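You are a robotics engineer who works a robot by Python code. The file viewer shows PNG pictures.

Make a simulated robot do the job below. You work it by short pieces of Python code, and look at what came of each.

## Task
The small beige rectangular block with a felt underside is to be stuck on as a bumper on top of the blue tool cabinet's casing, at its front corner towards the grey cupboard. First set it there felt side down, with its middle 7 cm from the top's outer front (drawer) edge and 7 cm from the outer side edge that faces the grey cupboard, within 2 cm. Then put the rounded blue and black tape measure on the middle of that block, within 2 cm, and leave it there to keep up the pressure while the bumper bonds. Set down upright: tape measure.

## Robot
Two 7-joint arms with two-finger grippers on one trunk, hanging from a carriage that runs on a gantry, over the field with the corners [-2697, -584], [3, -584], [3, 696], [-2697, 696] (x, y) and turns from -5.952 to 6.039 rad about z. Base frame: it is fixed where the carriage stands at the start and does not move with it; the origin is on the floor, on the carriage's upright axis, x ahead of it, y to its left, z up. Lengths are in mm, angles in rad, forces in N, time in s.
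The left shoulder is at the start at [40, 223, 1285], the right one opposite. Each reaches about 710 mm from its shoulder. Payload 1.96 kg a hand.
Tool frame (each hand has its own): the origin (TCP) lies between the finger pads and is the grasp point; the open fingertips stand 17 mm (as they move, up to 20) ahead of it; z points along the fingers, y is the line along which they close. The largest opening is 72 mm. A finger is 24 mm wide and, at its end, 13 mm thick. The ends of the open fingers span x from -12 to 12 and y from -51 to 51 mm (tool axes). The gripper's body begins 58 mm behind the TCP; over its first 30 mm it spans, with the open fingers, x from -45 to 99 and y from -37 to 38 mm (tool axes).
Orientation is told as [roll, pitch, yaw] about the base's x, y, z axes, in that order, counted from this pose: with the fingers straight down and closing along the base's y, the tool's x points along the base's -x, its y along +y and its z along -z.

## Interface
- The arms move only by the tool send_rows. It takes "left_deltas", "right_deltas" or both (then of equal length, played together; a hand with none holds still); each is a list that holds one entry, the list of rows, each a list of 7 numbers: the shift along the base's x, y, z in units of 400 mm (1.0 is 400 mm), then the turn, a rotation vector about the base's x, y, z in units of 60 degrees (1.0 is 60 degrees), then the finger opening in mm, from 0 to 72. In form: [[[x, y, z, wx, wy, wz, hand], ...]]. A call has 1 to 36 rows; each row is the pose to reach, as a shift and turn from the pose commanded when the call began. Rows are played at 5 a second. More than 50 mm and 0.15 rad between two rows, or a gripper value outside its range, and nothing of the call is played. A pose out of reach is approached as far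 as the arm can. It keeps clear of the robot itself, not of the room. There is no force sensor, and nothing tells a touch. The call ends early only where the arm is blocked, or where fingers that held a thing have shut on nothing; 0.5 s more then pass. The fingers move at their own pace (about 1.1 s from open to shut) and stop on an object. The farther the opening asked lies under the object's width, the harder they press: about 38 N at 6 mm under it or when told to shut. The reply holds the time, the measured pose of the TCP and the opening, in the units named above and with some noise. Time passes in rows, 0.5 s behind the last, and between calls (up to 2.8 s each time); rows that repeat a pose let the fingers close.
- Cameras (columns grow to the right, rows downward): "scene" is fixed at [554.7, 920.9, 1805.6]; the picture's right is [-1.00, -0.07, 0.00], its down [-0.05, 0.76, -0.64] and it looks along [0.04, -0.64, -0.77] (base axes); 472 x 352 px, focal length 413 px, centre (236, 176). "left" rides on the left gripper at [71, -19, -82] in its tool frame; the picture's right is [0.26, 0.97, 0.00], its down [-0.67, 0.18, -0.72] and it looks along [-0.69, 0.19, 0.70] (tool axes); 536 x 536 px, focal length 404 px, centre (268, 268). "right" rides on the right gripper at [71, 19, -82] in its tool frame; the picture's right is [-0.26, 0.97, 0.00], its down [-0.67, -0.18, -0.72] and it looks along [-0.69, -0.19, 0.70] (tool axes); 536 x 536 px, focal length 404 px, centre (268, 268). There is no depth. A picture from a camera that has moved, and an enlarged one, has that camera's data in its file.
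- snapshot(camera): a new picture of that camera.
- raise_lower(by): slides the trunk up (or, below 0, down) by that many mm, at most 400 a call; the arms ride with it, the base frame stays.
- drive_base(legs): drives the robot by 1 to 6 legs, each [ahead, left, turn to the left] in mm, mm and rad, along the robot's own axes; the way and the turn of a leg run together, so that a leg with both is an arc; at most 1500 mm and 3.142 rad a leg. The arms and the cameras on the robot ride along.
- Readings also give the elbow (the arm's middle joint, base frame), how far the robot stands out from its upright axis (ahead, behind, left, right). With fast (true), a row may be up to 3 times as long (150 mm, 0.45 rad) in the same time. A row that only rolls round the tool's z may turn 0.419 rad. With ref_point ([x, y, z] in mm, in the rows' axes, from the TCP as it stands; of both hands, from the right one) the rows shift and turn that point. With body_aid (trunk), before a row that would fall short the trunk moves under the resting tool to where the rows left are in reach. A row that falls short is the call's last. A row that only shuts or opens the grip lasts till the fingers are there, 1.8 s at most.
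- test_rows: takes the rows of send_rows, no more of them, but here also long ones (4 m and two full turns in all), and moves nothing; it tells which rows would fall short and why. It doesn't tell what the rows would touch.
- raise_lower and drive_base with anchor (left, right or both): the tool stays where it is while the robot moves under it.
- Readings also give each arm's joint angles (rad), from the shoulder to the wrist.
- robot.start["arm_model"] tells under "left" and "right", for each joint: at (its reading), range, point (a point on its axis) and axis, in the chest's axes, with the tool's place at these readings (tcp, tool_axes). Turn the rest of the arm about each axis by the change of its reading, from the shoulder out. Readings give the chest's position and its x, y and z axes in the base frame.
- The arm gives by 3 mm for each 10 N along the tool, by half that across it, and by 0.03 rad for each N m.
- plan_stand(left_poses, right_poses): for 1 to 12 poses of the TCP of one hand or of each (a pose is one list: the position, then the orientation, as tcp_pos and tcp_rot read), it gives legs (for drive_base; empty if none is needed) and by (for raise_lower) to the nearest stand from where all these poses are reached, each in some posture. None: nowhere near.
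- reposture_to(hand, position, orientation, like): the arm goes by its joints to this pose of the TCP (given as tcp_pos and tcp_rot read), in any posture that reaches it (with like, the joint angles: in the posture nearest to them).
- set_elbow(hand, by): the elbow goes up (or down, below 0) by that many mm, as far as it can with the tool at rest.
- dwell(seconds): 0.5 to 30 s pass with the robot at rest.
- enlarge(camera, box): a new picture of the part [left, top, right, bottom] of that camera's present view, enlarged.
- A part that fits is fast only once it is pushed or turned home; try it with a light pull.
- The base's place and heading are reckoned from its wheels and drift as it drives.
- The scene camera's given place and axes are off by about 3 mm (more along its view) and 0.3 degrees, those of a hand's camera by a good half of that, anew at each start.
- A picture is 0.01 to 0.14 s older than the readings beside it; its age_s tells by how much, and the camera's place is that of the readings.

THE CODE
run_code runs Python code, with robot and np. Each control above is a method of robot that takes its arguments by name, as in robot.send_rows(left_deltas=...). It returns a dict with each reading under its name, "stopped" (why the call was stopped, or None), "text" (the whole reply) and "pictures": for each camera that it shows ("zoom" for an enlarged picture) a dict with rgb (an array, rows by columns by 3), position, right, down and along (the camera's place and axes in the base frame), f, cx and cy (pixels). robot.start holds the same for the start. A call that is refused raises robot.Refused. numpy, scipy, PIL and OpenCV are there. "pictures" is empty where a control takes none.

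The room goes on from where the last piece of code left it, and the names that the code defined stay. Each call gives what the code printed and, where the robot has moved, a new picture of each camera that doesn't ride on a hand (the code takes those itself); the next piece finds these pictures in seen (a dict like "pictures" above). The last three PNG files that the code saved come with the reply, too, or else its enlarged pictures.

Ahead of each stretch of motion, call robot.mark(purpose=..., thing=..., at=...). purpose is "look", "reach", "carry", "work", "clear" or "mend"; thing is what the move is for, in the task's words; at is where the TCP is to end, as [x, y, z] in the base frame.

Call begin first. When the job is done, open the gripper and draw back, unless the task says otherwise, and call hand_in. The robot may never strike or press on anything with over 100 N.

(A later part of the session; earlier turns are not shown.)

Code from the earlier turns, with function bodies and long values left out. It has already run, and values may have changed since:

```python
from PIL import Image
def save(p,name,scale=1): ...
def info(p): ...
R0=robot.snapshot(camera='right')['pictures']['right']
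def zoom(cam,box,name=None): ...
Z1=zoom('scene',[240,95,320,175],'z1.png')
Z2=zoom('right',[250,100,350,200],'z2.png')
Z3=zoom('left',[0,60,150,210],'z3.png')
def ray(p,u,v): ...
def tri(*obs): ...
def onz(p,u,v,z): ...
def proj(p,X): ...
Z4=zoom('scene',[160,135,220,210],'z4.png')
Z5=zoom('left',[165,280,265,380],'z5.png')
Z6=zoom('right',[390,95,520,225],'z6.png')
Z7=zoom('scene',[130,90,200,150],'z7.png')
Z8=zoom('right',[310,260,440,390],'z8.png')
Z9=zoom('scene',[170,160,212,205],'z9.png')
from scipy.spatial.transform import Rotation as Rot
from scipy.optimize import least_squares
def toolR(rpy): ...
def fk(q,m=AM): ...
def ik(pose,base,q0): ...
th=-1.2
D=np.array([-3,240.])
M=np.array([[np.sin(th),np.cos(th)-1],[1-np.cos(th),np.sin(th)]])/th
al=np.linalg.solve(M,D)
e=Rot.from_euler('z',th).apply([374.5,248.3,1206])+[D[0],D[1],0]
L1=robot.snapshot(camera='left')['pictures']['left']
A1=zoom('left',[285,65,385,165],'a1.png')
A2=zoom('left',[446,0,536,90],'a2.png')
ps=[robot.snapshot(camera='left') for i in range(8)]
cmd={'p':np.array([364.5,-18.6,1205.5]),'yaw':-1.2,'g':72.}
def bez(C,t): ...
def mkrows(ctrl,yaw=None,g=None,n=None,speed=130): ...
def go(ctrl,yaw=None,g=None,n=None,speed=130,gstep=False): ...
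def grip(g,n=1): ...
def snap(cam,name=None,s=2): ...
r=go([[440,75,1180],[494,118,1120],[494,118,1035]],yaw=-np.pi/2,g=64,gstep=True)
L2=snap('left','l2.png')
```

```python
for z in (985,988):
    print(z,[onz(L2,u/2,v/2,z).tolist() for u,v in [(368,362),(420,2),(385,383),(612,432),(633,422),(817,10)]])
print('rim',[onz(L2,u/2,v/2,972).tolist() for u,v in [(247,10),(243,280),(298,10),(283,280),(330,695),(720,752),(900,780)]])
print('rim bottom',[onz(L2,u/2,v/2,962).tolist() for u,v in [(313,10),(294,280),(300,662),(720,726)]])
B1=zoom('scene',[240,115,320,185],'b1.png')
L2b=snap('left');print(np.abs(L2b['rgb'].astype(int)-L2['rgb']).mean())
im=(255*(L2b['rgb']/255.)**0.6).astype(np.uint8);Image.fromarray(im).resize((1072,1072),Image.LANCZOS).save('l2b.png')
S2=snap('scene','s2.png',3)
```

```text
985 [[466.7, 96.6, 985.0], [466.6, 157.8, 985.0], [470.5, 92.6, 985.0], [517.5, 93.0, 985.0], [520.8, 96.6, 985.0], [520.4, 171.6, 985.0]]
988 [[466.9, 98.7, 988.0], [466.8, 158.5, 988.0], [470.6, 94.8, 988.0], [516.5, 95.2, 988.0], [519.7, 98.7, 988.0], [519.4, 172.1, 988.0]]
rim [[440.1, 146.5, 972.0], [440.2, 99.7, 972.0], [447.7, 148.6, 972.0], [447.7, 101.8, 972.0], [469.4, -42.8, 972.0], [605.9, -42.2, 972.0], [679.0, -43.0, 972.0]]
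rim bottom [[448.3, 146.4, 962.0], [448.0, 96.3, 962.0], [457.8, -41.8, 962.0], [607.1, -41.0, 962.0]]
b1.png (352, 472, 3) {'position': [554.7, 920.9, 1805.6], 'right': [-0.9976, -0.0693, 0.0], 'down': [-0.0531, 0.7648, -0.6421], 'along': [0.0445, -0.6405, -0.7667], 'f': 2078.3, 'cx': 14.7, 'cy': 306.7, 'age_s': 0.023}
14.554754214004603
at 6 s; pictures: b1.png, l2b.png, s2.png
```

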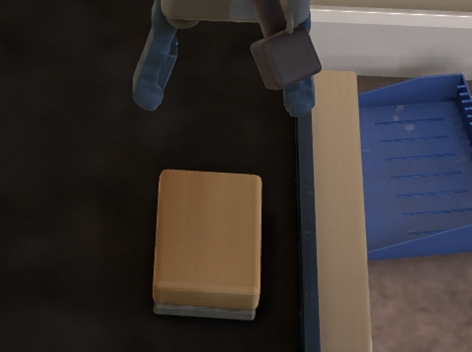

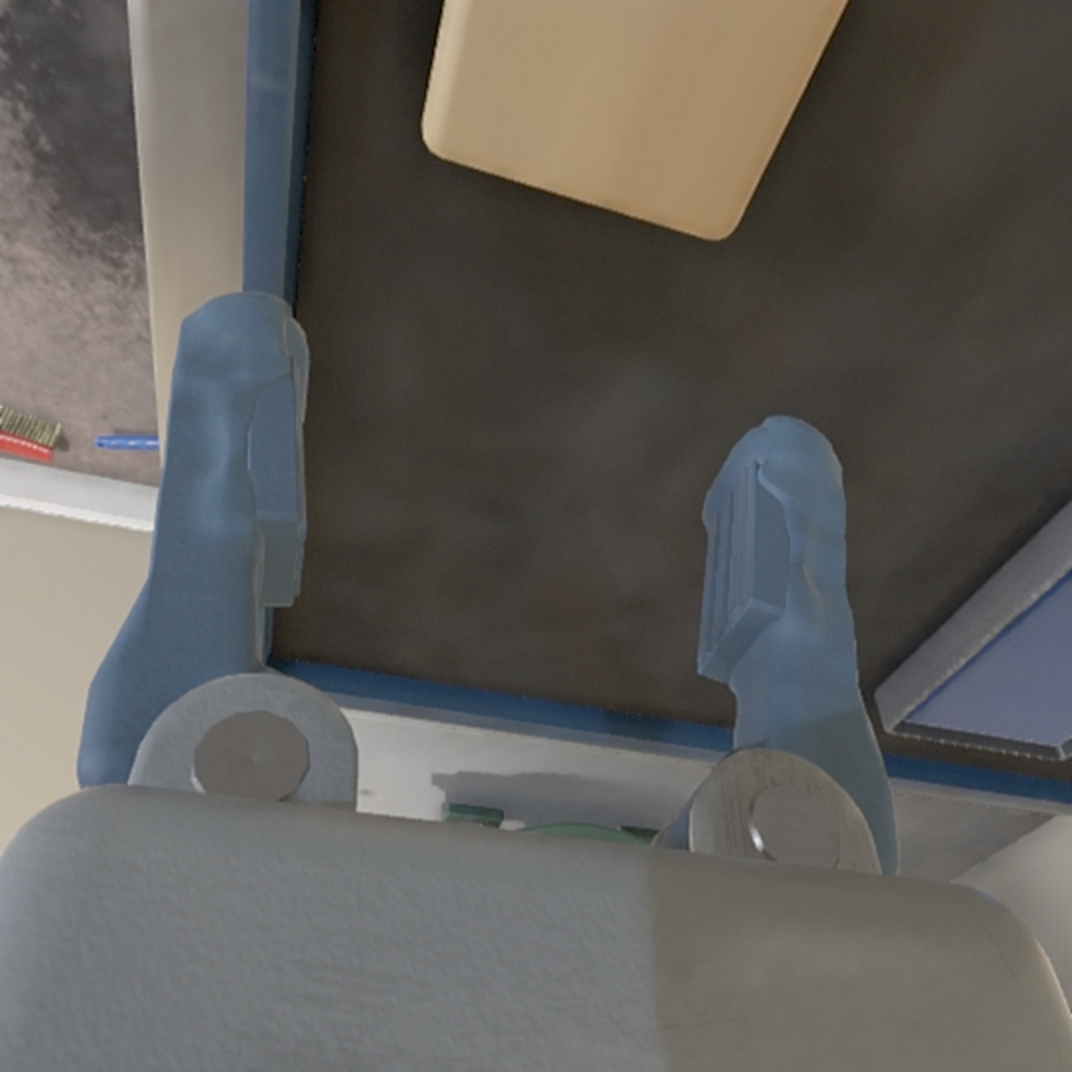

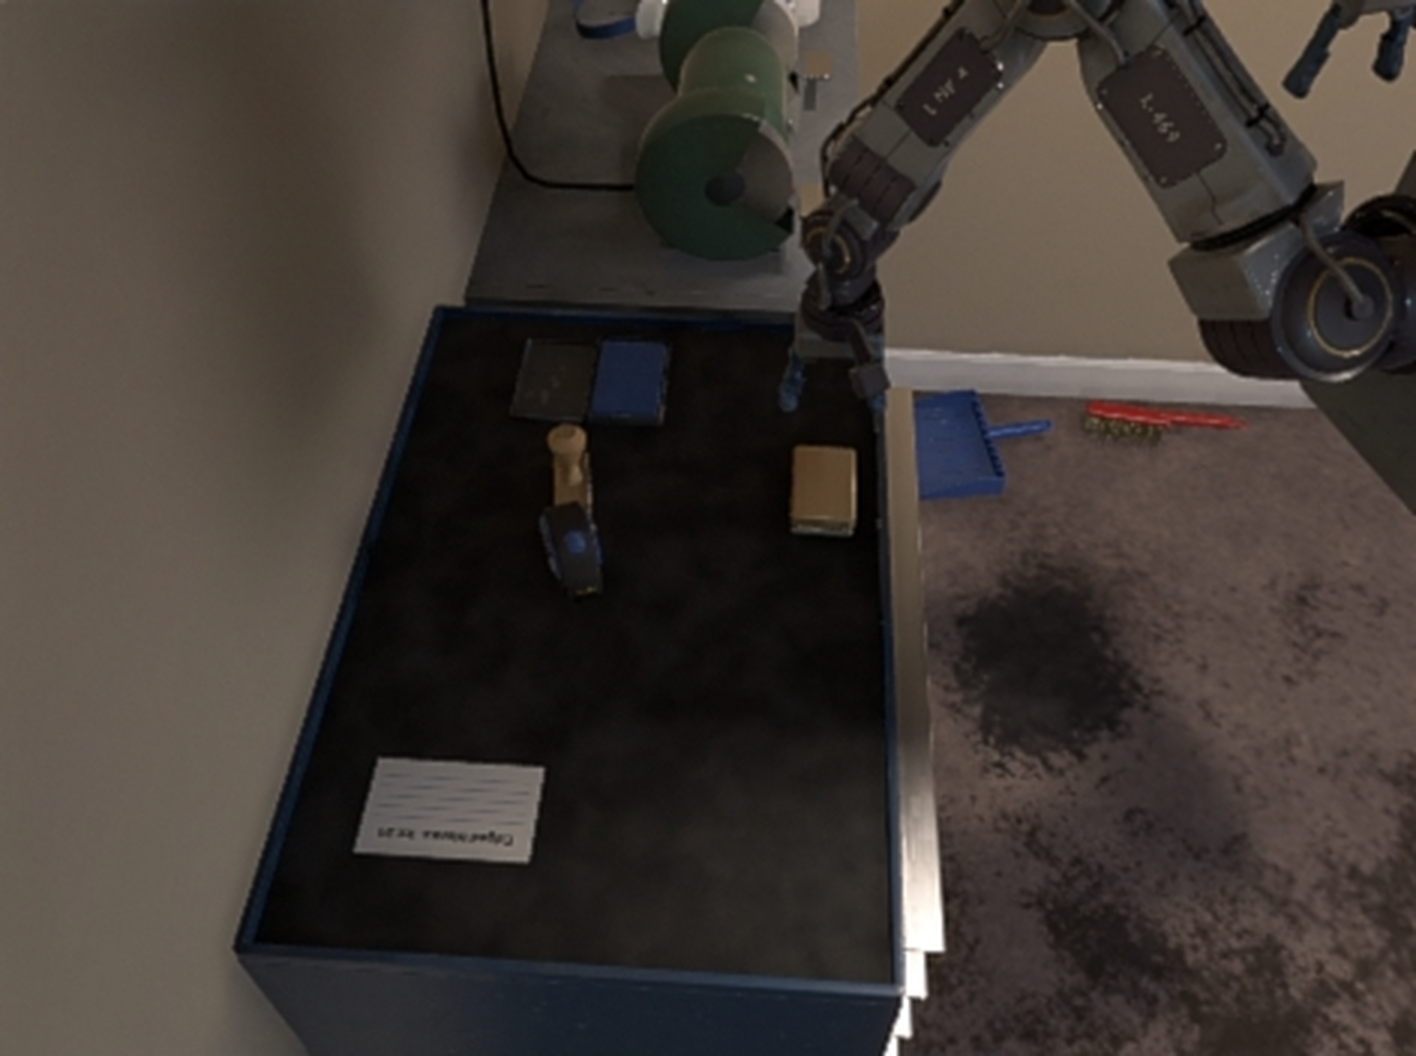

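```python
L2c=snap('left');print(np.abs(L2c['rgb'].astype(int)-L2b['rgb']).mean(),info(L2c))
for z in (984,987):
    print(z,[onz(L2c,u/2,v/2,z).tolist() for u,v in [(422,135),(444,2),(440,159),(708,239),(738,227),(847,2)]])
print('scene now',[onz(B1,u,v,989).tolist() for u,v in [(261,176),(161,170),(260,290),(153,286)]])
print('scene before',[onz(Z1,u,v,989).tolist() for u,v in [(263,171),(178,168),(265,265),(175,262)]])
print('felt now',[onz(B1,u,v,965).tolist() for u,v in [(255,320),(154,314)]],'before',[onz(Z1,u,v,965).tolist() for u,v in [(261,291),(175,288)]])
C1=zoom('left',[420,280,536,396],'c1.png')
C2=zoom('left',[200,0,430,230],'c2.png')
# ink pad near corner from two views after the drive
print(tri((L1,1014/2,402/2),(L2c,875/2,692/2)))
print('rim inner corner',onz(A1,234,271,972),onz(A1,234,271,970),onz(A1,234,271,968),'foot',onz(A1,250,254,962),onz(A1,250,254,958))
```

```text
2.4712967346105295 {'position': [475.0, 190.1, 1117.0], 'right': [0.9641, 0.2652, -0.0036], 'down': [0.1875, -0.6717, 0.7167], 'along': [0.1876, -0.6917, -0.6973], 'f': 404.0, 'cx': 268.0, 'cy': 268.0, 'age_s': 0.05}
984 [[469.8, 140.1, 984.0], [469.8, 158.5, 984.0], [473.1, 137.2, 984.0], [519.8, 136.4, 984.0], [523.8, 139.7, 984.0], [524.3, 173.6, 984.0]]
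987 [[469.9, 141.2, 987.0], [469.9, 159.2, 987.0], [473.2, 138.4, 987.0], [518.8, 137.6, 987.0], [522.7, 140.8, 987.0], [523.2, 173.9, 987.0]]
scene now [[475.6, 137.5, 989.0], [529.6, 136.7, 989.0], [476.6, 218.7, 989.0], [531.8, 219.8, 989.0]]
scene before [[471.9, 74.4, 989.0], [526.3, 75.5, 989.0], [471.4, 156.6, 989.0], [526.3, 157.9, 989.0]]
felt now [[477.1, 219.0, 965.0], [530.0, 218.6, 965.0]] before [[471.6, 156.3, 965.0], [525.0, 157.5, 965.0]]
c1.png (536, 536, 3) {'position': [475.0, 190.1, 1117.0], 'right': [0.9641, 0.2652, -0.0036], 'down': [0.1875, -0.6717, 0.7167], 'along': [0.1876, -0.6917, -0.6973], 'f': 1866.9, 'cx': -702.3, 'cy': -55.4, 'age_s': 0.05}
c2.png (536, 536, 3) {'position': [475.0, 190.1, 1117.0], 'right': [0.9641, 0.2652, -0.0036], 'down': [0.1875, -0.6717, 0.7167], 'along': [0.1876, -0.6917, -0.6973], 'f': 941.6, 'cx': 158.5, 'cy': 624.6, 'age_s': 0.05}
(array([653.5, -10.6, 959.4]), [1.2, 1.2])
rim inner corner [447.7 -47.5 972. ] [448.5 -48.1 970. ] [449.3 -48.7 968. ] foot [451.8 -46.9 962. ] [453.5 -48.  958. ]
at 6 s; pictures: c1.png, c2.png
```

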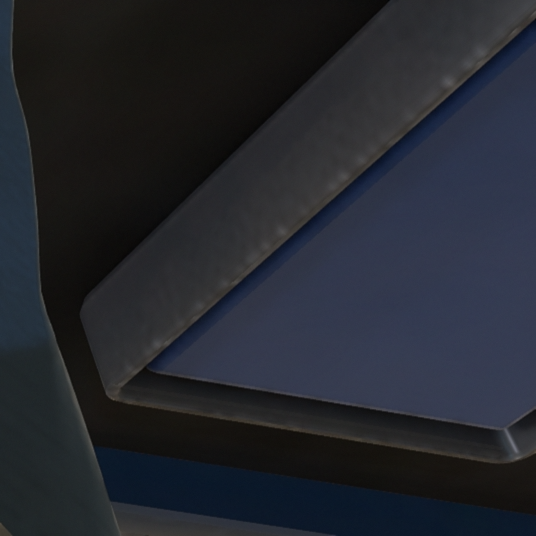

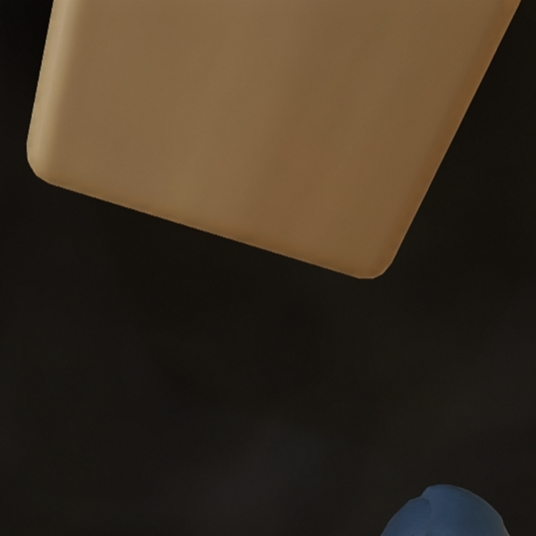

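```python
def pic_adj(p,dp,dr,drift=None):
    Rm=Rot.from_rotvec(dr).as_matrix();q={k:p[k] for k in('f','cx','cy')}
    q['position']=np.array(p['position'])+dp
    for k in('right','down','along'): q[k]=Rm@np.array(p[k])
    if drift is not None:
        Rz=Rot.from_euler('z',drift[2]).as_matrix();c=np.array([0,240,0.])
        q['position']=Rz@(q['position']-c)+c+[drift[0],drift[1],0]
        for k in('right','down','along'): q[k]=Rz@q[k]
    return q
# frame = the robot's reckoning after the drive; earlier views get a drift
obs={'rimF':[('S',Z1,285,63),('R0',Z2,169,281),('L1',A1,234,271)],
'rimB':[('S',Z7,131,77),('R0',Z8,130,454)],
'rimBfoot':[('S',Z7,134,92),('R0',Z8,129,431)],
'rimFfoot':[('S',Z1,283,75),('L1',A1,250,254)],
'bf-':[('S',Z1,262,172),('L0',Z3,44,116)],
'bf+':[('S',Z1,263,265),('L0',Z3,452,217),('R0',Z6,459,136)],
'bb-':[('S',Z1,179,169),('L0',Z3,80,328),('L1',A2,492,273)],
'bb+':[('S',Z1,177,262),('R0',Z6,434,323)],
'felt+':[('S',Z1,260,290),('L0',Z3,472,163),('R0',Z6,422,87)],
'felt-':[('L0',Z3,88,69),('R0',Z6,62,171)],
'ya':[('S',Z9,294,283),('L0',Z5,412,153)],
'yb':[('S',Z9,240,298),('L0',Z5,427,203)],
'clip':[('S',Z4,274,190),('L0',Z5,277,308)],
'ink1':[('R0',Z8,163,87),('L2',C1,158,371)],
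'ink2':[('R0',Z8,185,201),('L2',C1,503,428)],
'inkfoot':[('R0',Z8,140,56),('L2',C1,82,305),('L1',L1,507,201)],
'nb1':[('S',B1,260,177),('L2',C2,35,175)],
'nb2':[('S',B1,161,171),('L2',C2,381,275)],
'cup':[('R0',R0,196,146),('L1',L1,259,162.5)],
'stamp':[('S',Z4,230,42),('R0',R0,512,323.5)]}
def BA(obs,flat):
    views=sorted({o[0] for v in obs.values() for o in v}-{'S'});names=list(obs)
    X0=np.array([tri(*[o[1:] for o in obs[n]])[0] for n in names])
    sig=np.r_[[3,3,5],[.005]*3,[1.7]*3,[.003]*3,[1.7]*3,[.003]*3,[5,5,.008],np.tile([.7,.7,.7,.001,.001,.001],len(views))]
    def adj(x,v,p):
        k={'S':0,'L':6,'R':12}[v[0]];A=np.array([p['right'],p['down'],p['along']]).T
        dp=A@x[k:k+3];dr=A@x[k+3:k+6]
        if v!='S': j=21+6*views.index(v);dp=dp+x[j:j+3];dr=dr+x[j+3:j+6]
        return pic_adj(p,dp,dr,x[18:21] if v in('S','L0','R0') else None)
    def f(y):
        x=y[:len(sig)]*sig;X=y[len(sig):].reshape(-1,3);r=[y[:len(sig)]]
        for n,Xi in zip(names,X):
            for v,p,a,b in obs[n]: r.append((proj(adj(x,v,p),Xi)-[a,b])/(2 if p['f']>500 else .8))
        z=np.array([X[names.index(n)][2] for n in flat]);r.append((z-z.mean())/1.)
        return np.concatenate(r)
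    s=least_squares(f,np.r_[np.zeros(len(sig)),X0.ravel()]);sd=np.sqrt(np.diag(np.linalg.inv(s.jac.T@s.jac)))
    print('cost',s.cost,np.round(s.x[:21],1))
    for n,Xi,e in zip(names,s.x[len(sig):].reshape(-1,3),sd[len(sig):].reshape(-1,3)): print(n,np.round(Xi,1),np.round(e,1))
    return lambda v,p: adj(s.x[:len(sig)]*sig,v,p)
ADJ=BA(obs,['rimBfoot','rimFfoot','felt+','felt-','inkfoot'])
print('fingertips in scene',proj(ADJ('S',B1),[494.5+38,118,1018]),proj(ADJ('S',B1),[494.5-38,118,1018]))
```

```text
cost 14.330164522074934 [ 0.3  1.1  0.1 -0.5  0.   1.   0.5 -0.3 -1.1  0.4  0.5  0.1 -0.4  0.4
  0.7 -0.  -0.1  0.4 -0.4 -0.3  0.2]
rimF [449.6 -46.7 966.4] [1.7 1.7 2.7]
rimB [892.8 -45.1 969.8] [2.8 2.4 2.5]
rimBfoot [892.1 -44.1 959.8] [2.7 2.5 2.2]
rimFfoot [452.2 -44.9 960.1] [1.5 1.6 2.2]
bf- [468.8  79.2 984.5] [1.8 1.9 2.8]
bf+ [469.4 161.3 983.6] [1.7 1.5 2. ]
bb- [521.7  77.4 981.2] [1.7 1.5 2.2]
bb+ [520.6 161.7 983.8] [1.8 1.6 2.2]
felt+ [467.8 160.8 961.2] [1.7 1.6 2.1]
felt- [468.6  78.4 960.3] [1.6 1.5 2.1]
ya [689.3 303.7 972.3] [2.2 2.  2.2]
yb [705.8 311.2 973.1] [2.3 2.1 2.2]
clip [ 689.9  276.1 1020.1] [2.3 2.  2.1]
ink1 [658.3  -2.9 973.8] [1.8 1.8 2. ]
ink2 [717.6  -2.8 974.1] [2.2 2.  2.1]
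inkfoot [653.9  -8.2 960.2] [1.7 1.7 2. ]
nb1 [472.2 138.2 980.3] [1.4 2.2 4.1]
nb2 [525.5 138.  980.7] [1.8 1.9 3.3]
cup [ 453.7 -152.5  894.2] [3.2 3.6 7.4]
stamp [ 723.6  186.3 1035.4] [2.2 2.  2.1]
fingertips in scene [152.75956213  95.94464753] [294.82515198 102.34547579]
at 6 s; pictures: none, as the robot has not moved
```

```python
robot.mark(purpose='reach',thing='small beige rectangular block',at=[497.5,179,983.5])
r=go([[497.5,179,1035],[497.5,179,1025],[497.5,179,983.5]],yaw=-np.pi/2-0.01,n=7)
L3=snap('left','l3.png');print(info(L3))
B2=zoom('scene',[240,115,320,185],'b2.png')
```

```text
None 8.4 [497.9, 178.7, 984.1] [-0.003, -0.003, -1.575] 64.0 [2.346, 0.541, -0.654, 2.054, -0.157, -0.168, -1.162] [-2.5, 240.8, 1284.7]
{'position': [478.4, 249.9, 1065.5], 'right': [0.9665, 0.2566, -0.0034], 'down': [0.1813, -0.6734, 0.7167], 'along': [0.1816, -0.6933, -0.6974], 'f': 404.0, 'cx': 268.0, 'cy': 268.0, 'age_s': 0.046}
b2.png (352, 472, 3) {'position': [554.7, 920.9, 1805.6], 'right': [-0.9976, -0.0693, 0.0], 'down': [-0.0531, 0.7648, -0.6421], 'along': [0.0445, -0.6405, -0.7667], 'f': 2078.3, 'cx': 14.7, 'cy': 306.7, 'age_s': 0.018}
at 8 s; pictures: scene, l3.png, b2.png
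```

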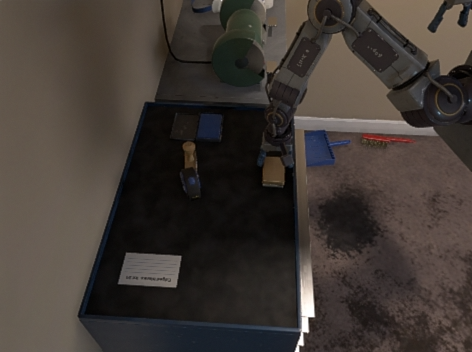

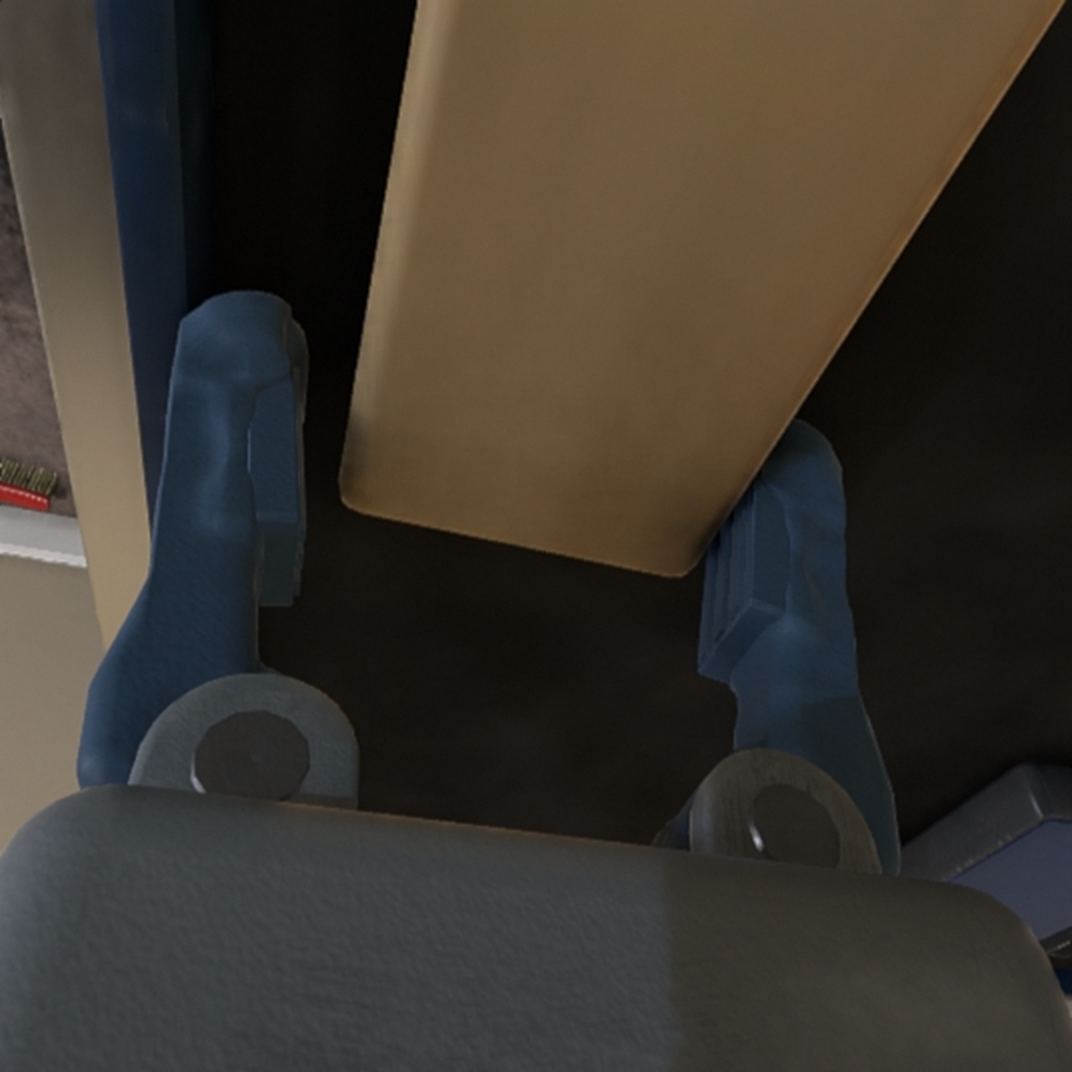

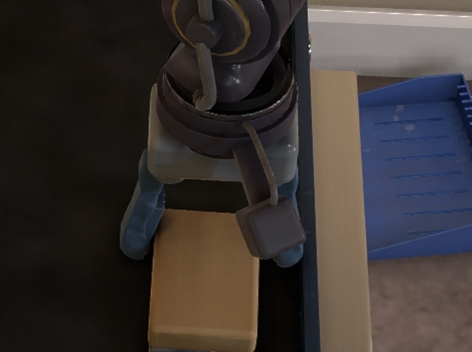

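```python
s=robot.snapshot(camera='left');print(s['text'],s['taken']);L3b=s['pictures']['left'];save(L3b,'l3b.png',2)
print(np.abs(L3b['rgb'].astype(int)-L3['rgb']).mean(),info(L3b))
for z in (981,984):
    print(z,[onz(L3,u/2,v/2,z).tolist() for u,v in [(339,490),(416,2),(358,513),(665,575),(695,567),(1064,2)]])
B3=zoom('scene',[240,130,320,200],'b3.png')
print([onz(ADJ('S',B2),u,v,984).tolist() for u,v in [(161,210),(149,331),(257,335)]])
```

```text
taken 
7.4075587547337935 {'position': [478.4, 249.9, 1065.5], 'right': [0.9665, 0.2566, -0.0034], 'down': [0.1813, -0.6734, 0.7167], 'along': [0.1816, -0.6933, -0.6974], 'f': 404.0, 'cx': 268.0, 'cy': 268.0, 'age_s': 0.046}
981 [[471.0, 167.7, 981.0], [472.5, 229.2, 981.0], [474.1, 163.8, 981.0], [522.3, 162.7, 981.0], [526.1, 165.6, 981.0], [528.3, 244.1, 981.0]]
984 [[471.3, 170.6, 984.0], [472.7, 230.0, 984.0], [474.3, 166.9, 984.0], [520.7, 165.8, 984.0], [524.4, 168.6, 984.0], [526.6, 244.3, 984.0]]
b3.png (352, 472, 3) {'position': [554.7, 920.9, 1805.6], 'right': [-0.9976, -0.0693, 0.0], 'down': [-0.0531, 0.7648, -0.6421], 'along': [0.0445, -0.6405, -0.7667], 'f': 2078.3, 'cx': 14.7, 'cy': 231.3, 'age_s': 0.018}
[[525.2, 169.6, 984.0], [529.4, 253.2, 984.0], [474.7, 252.3, 984.0]]
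at 8 s; pictures: l3b.png, b3.png
```

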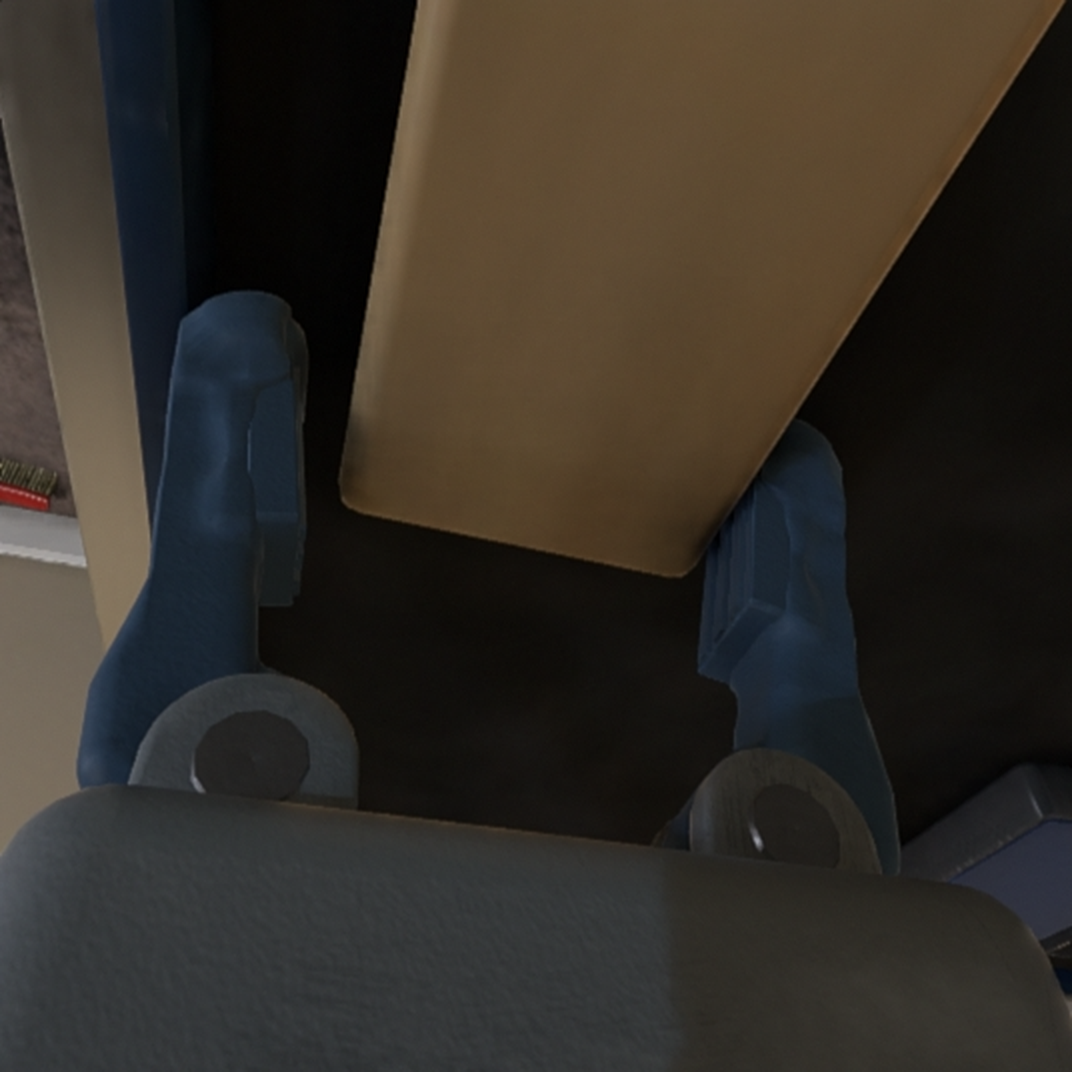

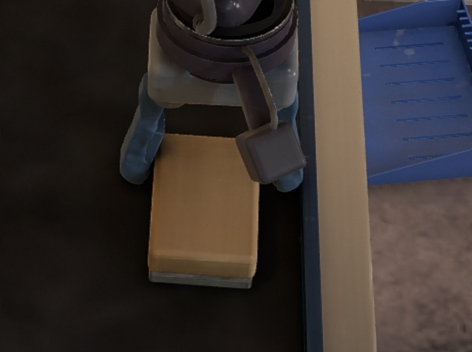

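```python
robot.mark(purpose='reach',thing='small beige rectangular block',at=[499.5,207,983])
r=go([[499.5,207,983]],yaw=-np.pi/2-0.03,n=3)
L4=snap('left','l4.png');print(info(L4))
B4=zoom('scene',[240,130,320,200],'b4.png')
```

```text
None 9.4 [500.6, 206.5, 983.3] [-0.003, -0.003, -1.601] 64.0 [2.367, 0.576, -0.747, 2.08, -0.197, -0.145, -1.267] [-2.6, 240.8, 1284.7]
{'position': [481.8, 278.5, 1064.9], 'right': [0.9729, 0.2311, -0.0025], 'down': [0.163, -0.6785, 0.7163], 'along': [0.1638, -0.6974, -0.6978], 'f': 404.0, 'cx': 268.0, 'cy': 268.0, 'age_s': 0.025}
b4.png (352, 472, 3) {'position': [554.7, 920.9, 1805.6], 'right': [-0.9976, -0.0693, 0.0], 'down': [-0.0531, 0.7648, -0.6421], 'along': [0.0445, -0.6405, -0.7667], 'f': 2078.3, 'cx': 14.7, 'cy': 231.3, 'age_s': 0.031}
at 9 s; pictures: scene, l4.png, b4.png
```

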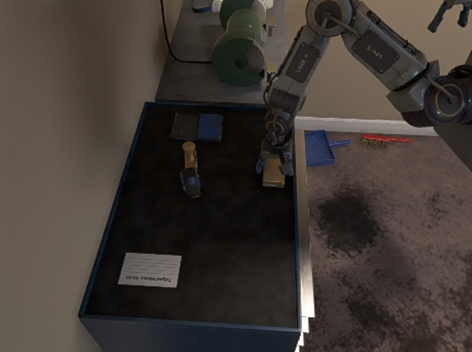

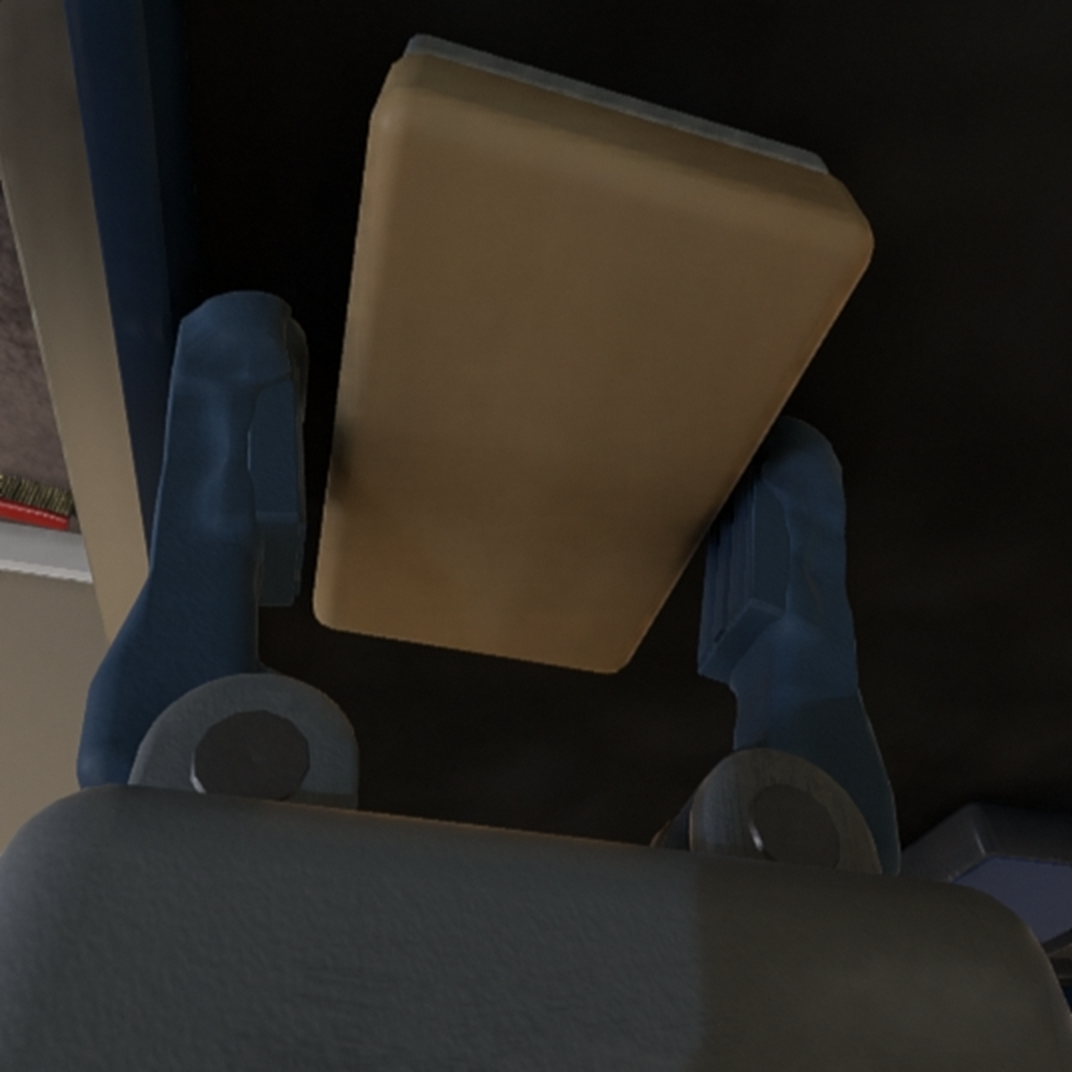

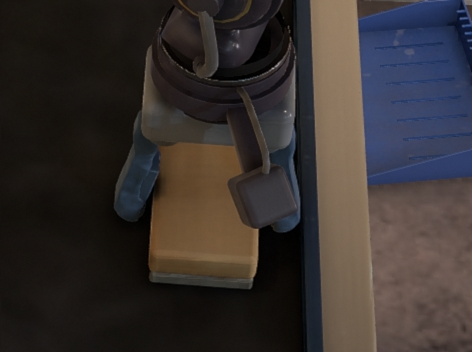

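```python
r=grip(45)
L5=snap('left','l5.png');print(info(L5))
print('block',[onz(L4,u/2,v/2,982).tolist() for u,v in [(371,115),(873,240),(314,622),(622,674)]])
print('far corners',tri((L3,343/2,507/2),(L4,316/2,623/2)),tri((L3,685/2,575/2),(L4,621/2,672/2)))
print('felt',onz(L4,414/2,34/2,960.3),onz(L4,820/2,155/2,960.3))
a=ADJ('L1',A1);print('outer corner L1',onz(a,177,291,968),'side edge',onz(a,500,534,968),'casing corner',onz(a,155,238,958))
a=ADJ('L2',L2);print('front outer L2',onz(a,247/2,5,968),onz(a,243/2,140,968),'side outer L2',onz(a,340/2,708/2,969),onz(a,715/2,763/2,969))
a=ADJ('R0',Z2);print('outer corner R0',onz(a,125,262,968),onz(a,198,535,968))
a=ADJ('S',Z1);print('outer corner S',onz(a,298,55,969),onz(a,2,43,969),onz(a,308,350,969))
```

```text
None 10.4 [500.7, 206.8, 983.3] [-0.003, -0.003, -1.601] 56.4
{'position': [481.9, 278.7, 1064.9], 'right': [0.9729, 0.2312, -0.0024], 'down': [0.163, -0.6786, 0.7162], 'along': [0.1639, -0.6972, -0.6979], 'f': 404.0, 'cx': 268.0, 'cy': 268.0, 'age_s': 0.021}
block [[472.5, 248.2, 982.0], [525.8, 248.1, 982.0], [470.3, 167.3, 982.0], [524.3, 164.9, 982.0]]
far corners (array([470.9, 162.1, 978.5]), [0.8, 0.8]) (array([524.9, 163.7, 981. ]), [0.4, 0.4])
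felt [474.1 250.  960.3] [525.1 248.6 960.3]
outer corner L1 [444.1 -53.8 968. ] side edge [515.9 -53.5 968. ] casing corner [439.5 -52.5 958. ]
front outer L2 [439.9 146.9 968. ] [440.   98.4 968. ] side outer L2 [474.5 -54.5 969. ] [612.7 -54.8 969. ]
outer corner R0 [442.5 -53.6 968. ] [508.  -54.7 968. ]
outer corner S [441.1 -53.2 969. ] [646.7 -52.7 969. ] [441.2 213.9 969. ]
at 10 s; pictures: scene, l5.png
```

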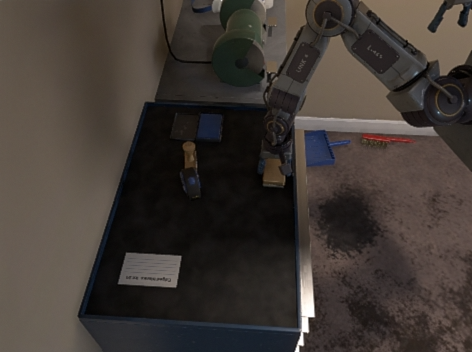

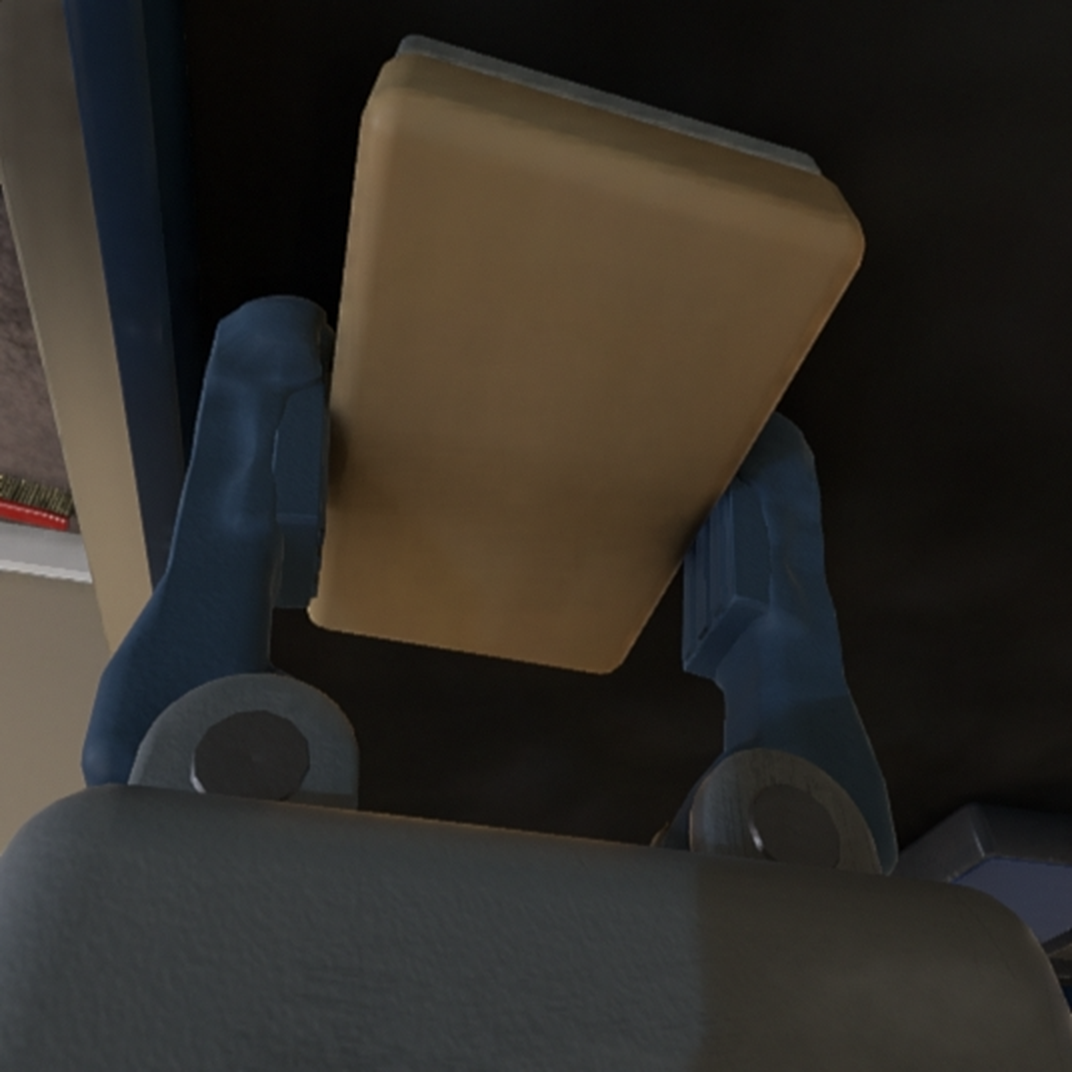

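```python
robot.mark(purpose='carry',thing='small beige rectangular block',at=[511.5,16.5,982.6])
r=go([[499.5,207,1045],[502,190,1040],[511.5,16.5,1045],[511.5,16.5,1040],[511.5,16.5,982.6]],yaw=-np.pi/2,n=13)
L6=snap('left','l6.png');print(info(L6))
B6=zoom('scene',[235,85,315,155],'b6.png')
```

```text
None 13.4 [512.3, 16.3, 984.2] [-0.002, 0.001, -1.574] 56.4 [2.096, 0.344, -0.305, 1.571, -0.113, -0.494, -0.768] [-2.5, 241.0, 1284.8]
{'position': [491.5, 87.1, 1064.2], 'right': [0.9661, 0.2582, -0.0011], 'down': [0.1814, -0.6756, 0.7146], 'along': [0.1838, -0.6906, -0.6995], 'f': 404.0, 'cx': 268.0, 'cy': 268.0, 'age_s': 0.042}
b6.png (352, 472, 3) {'position': [554.7, 920.9, 1805.6], 'right': [-0.9976, -0.0693, 0.0], 'down': [-0.0531, 0.7648, -0.6421], 'along': [0.0445, -0.6405, -0.7667], 'f': 2078.3, 'cx': 39.9, 'cy': 457.6, 'age_s': 0.048}
at 13 s; pictures: scene, l6.png, b6.png
```

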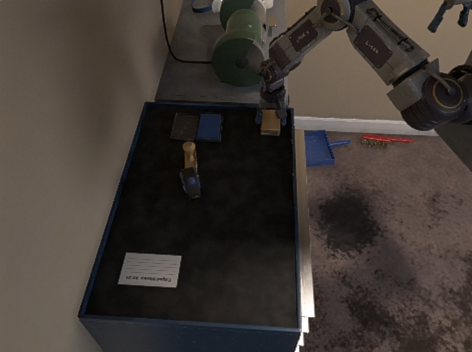

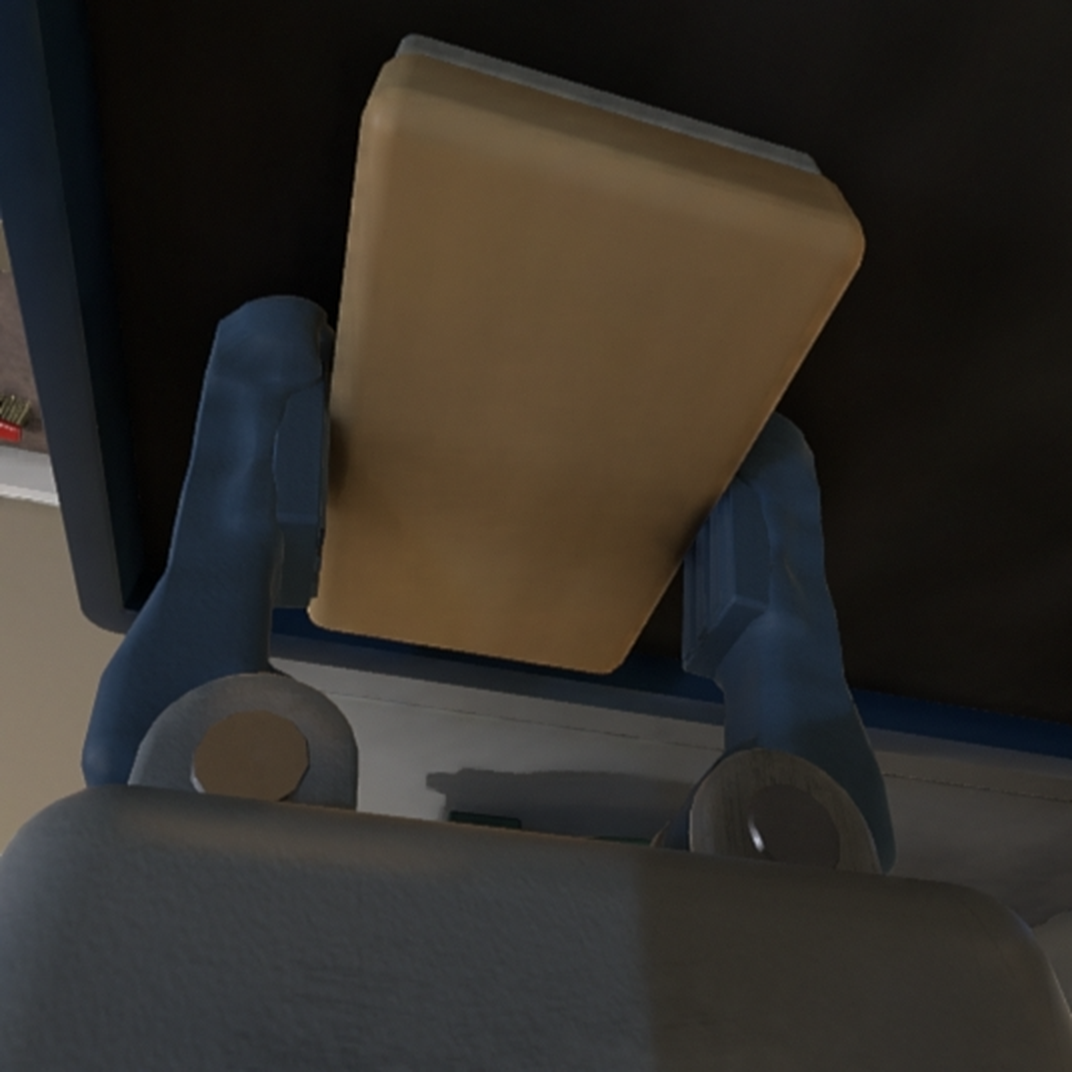

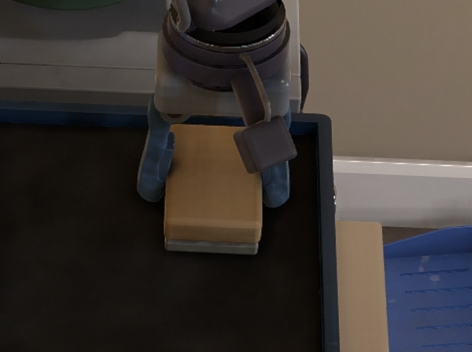

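```python
c=np.array([onz(L6,u/2,v/2,981) for u,v in [(362,115),(864,240),(309,622),(616,674)]]);print(c,c.mean(0))
print('front outer',[onz(L6,u/2,v/2,968).tolist() for u,v in [(3,232),(79,598)]],'side outer',[onz(L6,u/2,v/2,969).tolist() for u,v in [(115,632),(275,656),(715,724),(1060,773)]])
print('rim inner corner',tri((L6,124/2,607/2),(A1,234,271)))
a=ADJ('S',B6);c=np.array([onz(a,u,v,983) for u,v in [(170,125),(164,220),(262,224)]]);print(c,(c[0]+c[2])/2)
# tape
aL=ADJ('L0',Z5);aS=ADJ('S',Z9)
print('bottom edge',onz(aL,110,130,961),onz(aL,405,103,961))
print('front bottom',onz(aS,221,316,961),onz(aS,313,292,961))
n=np.array([np.cos(np.radians(22.7)),np.sin(np.radians(22.7)),0]);l=np.array([-n[1],n[0],0])
def onplane(p,u,v,X0,n):
    o,d=ray(p,u,v);return o+d*((np.array(X0)-o)@n)/(d@n)
Y=np.array([697.5,307.5,0])
for nm,uv,off in [('disc l',(120,240),-17),('disc r',(353,212),-17),('disc low',(250,129),-17),('disc top',(220,327),-16),('clip1',(202,153),-20),('clip2',(293,146),-20),('clip3',(180,315),-20),('clip4',(277,308),-20),('body back',(108,135),-15),('body front',(403,104),-15)]:
    X=onplane(aL,*uv,Y+n*off,n);print(nm,np.round(X,1),round((X-Y)@l,1))
print('clip offset',(np.array([689.9,276.1,0])-Y)@n)
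print('stamp base',[onz(ADJ('S',Z4),u,v,985).tolist() for u,v in [(210,78),(263,75),(268,150),(215,152)]])
```

```text
[[482.3  56.5 981. ]
 [535.6  57.8 981. ]
 [482.4 -24.4 981. ]
 [536.2 -25.3 981. ]] [509.125  16.15  981.   ]
front outer [[439.6, 26.8, 968.0], [439.4, -45.6, 968.0]] side outer [[445.3, -53.3, 969.0], [475.2, -53.3, 969.0], [570.0, -54.0, 969.0], [659.1, -52.9, 969.0]]
rim inner corner (array([448. , -47.7, 968.1]), [1.4, 1.4])
[[539.  -20.1 983. ]
 [540.1  61.1 983. ]
 [484.7  60.8 983. ]] [511.85  20.35 983.  ]
bottom edge [713.5 235.  961. ] [685.4 300.6 961. ]
front bottom [713.  310.3 961. ] [684.5 298.7 961. ]
disc l [706.7 241.4 996.8] -64.6
disc r [686.2 290.4 994.3] -11.4
disc low [696.3 266.3 967.6] -37.5
disc top [ 697.8  265.2 1021.7] -39.2
clip1 [697.3 256.2 976.1] -47.3
clip2 [689.1 275.9 976.3] -25.9
clip3 [ 697.2  256.3 1020.6] -47.1
clip4 [ 689.   276.  1020.7] -25.8
body back [711.7 234.7 964. ] -72.6
body front [684.4 299.9 962.2] -1.9
clip offset -19.12873920885109
stamp base [[743.8, 165.7, 985.0], [713.5, 161.4, 985.0], [703.3, 218.3, 985.0], [732.6, 221.7, 985.0]]
at 13 s; pictures: none, as the robot has not moved
```

```python
robot.mark(purpose='clear',thing='small beige rectangular block',at=[511.5,16.5,982.6])
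r=grip(70)
robot.mark(purpose='reach',thing='rounded blue and black tape measure',at=[711.5,272,1070])
r=go([[511.5,16.5,1090],[511.5,16.5,1110],[690,272,1120],[711.5,272,1110],[711.5,272,1070]],yaw=np.radians(22.7-90),n=13)
L7=snap('left');print(info(L7))
def bright(p,name,s=2,g=0.6):
    im=Image.fromarray((255*(p['rgb']/255.)**g).astype(np.uint8));im.resize((im.width*s,im.height*s),Image.LANCZOS).save(name)
bright(L7,'l7.png')
B7=zoom('scene',[235,85,315,155],'b7.png')
```

```text
None 14.2 [511.5, 17.4, 982.3] [-0.002, 0.001, -1.574] 69.9
None 17.4 [711.1, 272.6, 1070.8] [-0.001, -0.003, -1.18] 69.9 [2.421, 0.976, -0.862, 1.012, -0.178, -0.986, -1.025] [-2.6, 240.8, 1284.7]
{'position': [666.0, 332.3, 1151.3], 'right': [0.7925, 0.6098, 0.0001], 'down': [0.4239, -0.551, 0.7188], 'along': [0.4384, -0.5697, -0.6952], 'f': 404.0, 'cx': 268.0, 'cy': 268.0, 'age_s': 0.042}
b7.png (352, 472, 3) {'position': [554.7, 920.9, 1805.6], 'right': [-0.9976, -0.0693, 0.0], 'down': [-0.0531, 0.7648, -0.6421], 'along': [0.0445, -0.6405, -0.7667], 'f': 2078.3, 'cx': 39.9, 'cy': 457.6, 'age_s': 0.048}
at 17 s; pictures: scene, l7.png, b7.png
```

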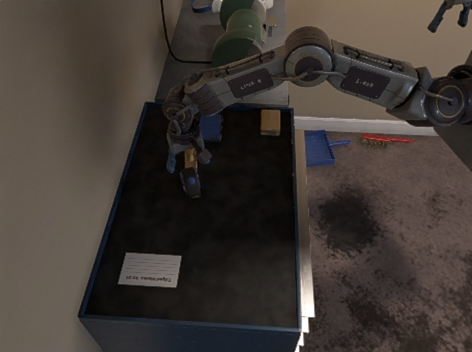

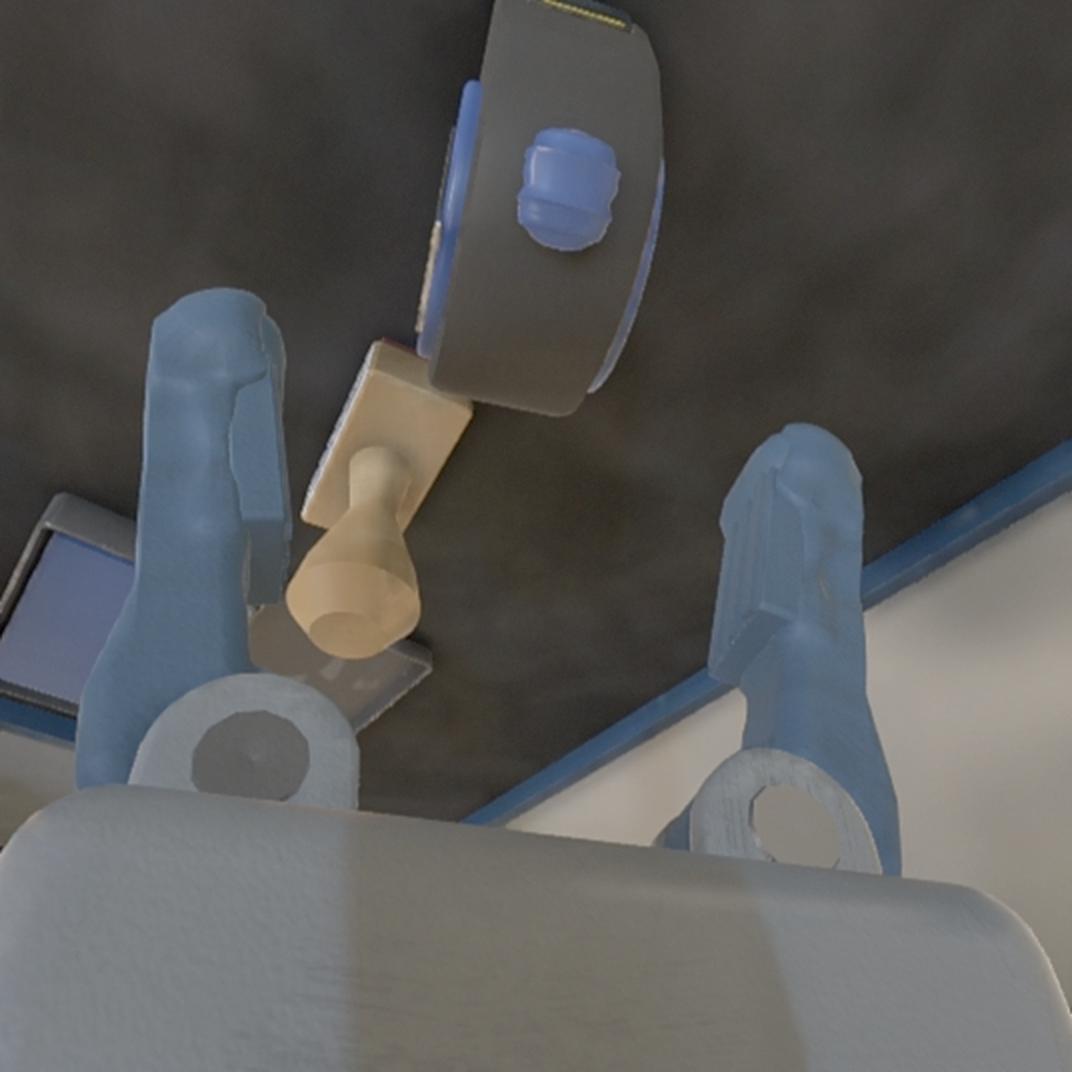

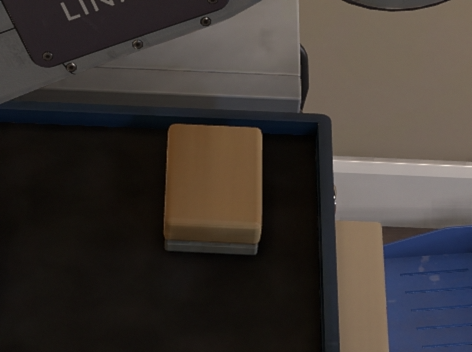

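```python
L7b=snap('left')
T=np.array([711.5,272,0])
for nm,uv,z in [('ya',(546,2),972.5),('yb',(624,25),972.5),('clip+',(437,223),1020.5),('clip-',(418,331),1020.5),('button',(568,190),1021),('disc l front',(468,82),1000),('disc r top',(597,389),1018),('top back l',(432,385),1022),('top back r',(575,413),1022),('stamp',(346,633),1035.4)]:
    X=onz(L7,uv[0]/2,uv[1]/2,z);print(nm,X,'n',round((X-T)@n,1),'l',round((X-T)@l,1))
import cv2
im=cv2.resize((255*(L7b['rgb']/255.)**.6).astype(np.uint8),None,fx=2,fy=2)
for s_ in(-17,17):
    for t in np.linspace(0,6.28,40):
        X=T+[0,0,995]+n*s_+27*(l*np.cos(t)+np.array([0,0,1])*np.sin(t));cv2.circle(im,tuple(int(v) for v in proj(L7b,X)*2),2,(255,0,0),-1)
Image.fromarray(im).save('ov.png')
```

```text
ya [691.7 302.  972.5] n -6.7 l 35.3
yb [705.9 308.2 972.5] n 8.8 l 35.6
clip+ [ 689.8  274.4 1020.5] n -19.1 l 10.6
clip- [ 698.1  255.  1020.5] n -18.9 l -10.5
button [ 703.4  292.1 1021. ] n 0.3 l 21.7
disc l front [ 684.4  289.4 1000. ] n -18.3 l 26.5
disc r top [ 734.  264. 1018.] n 17.7 l -16.1
top back l [ 706.1  247.3 1022. ] n -14.5 l -20.7
top back r [ 732.2  259.  1022. ] n 14.1 l -20.0
stamp [ 723.7  184.  1035.4] n -22.7 l -85.9
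at 17 s; pictures: ov.png
```

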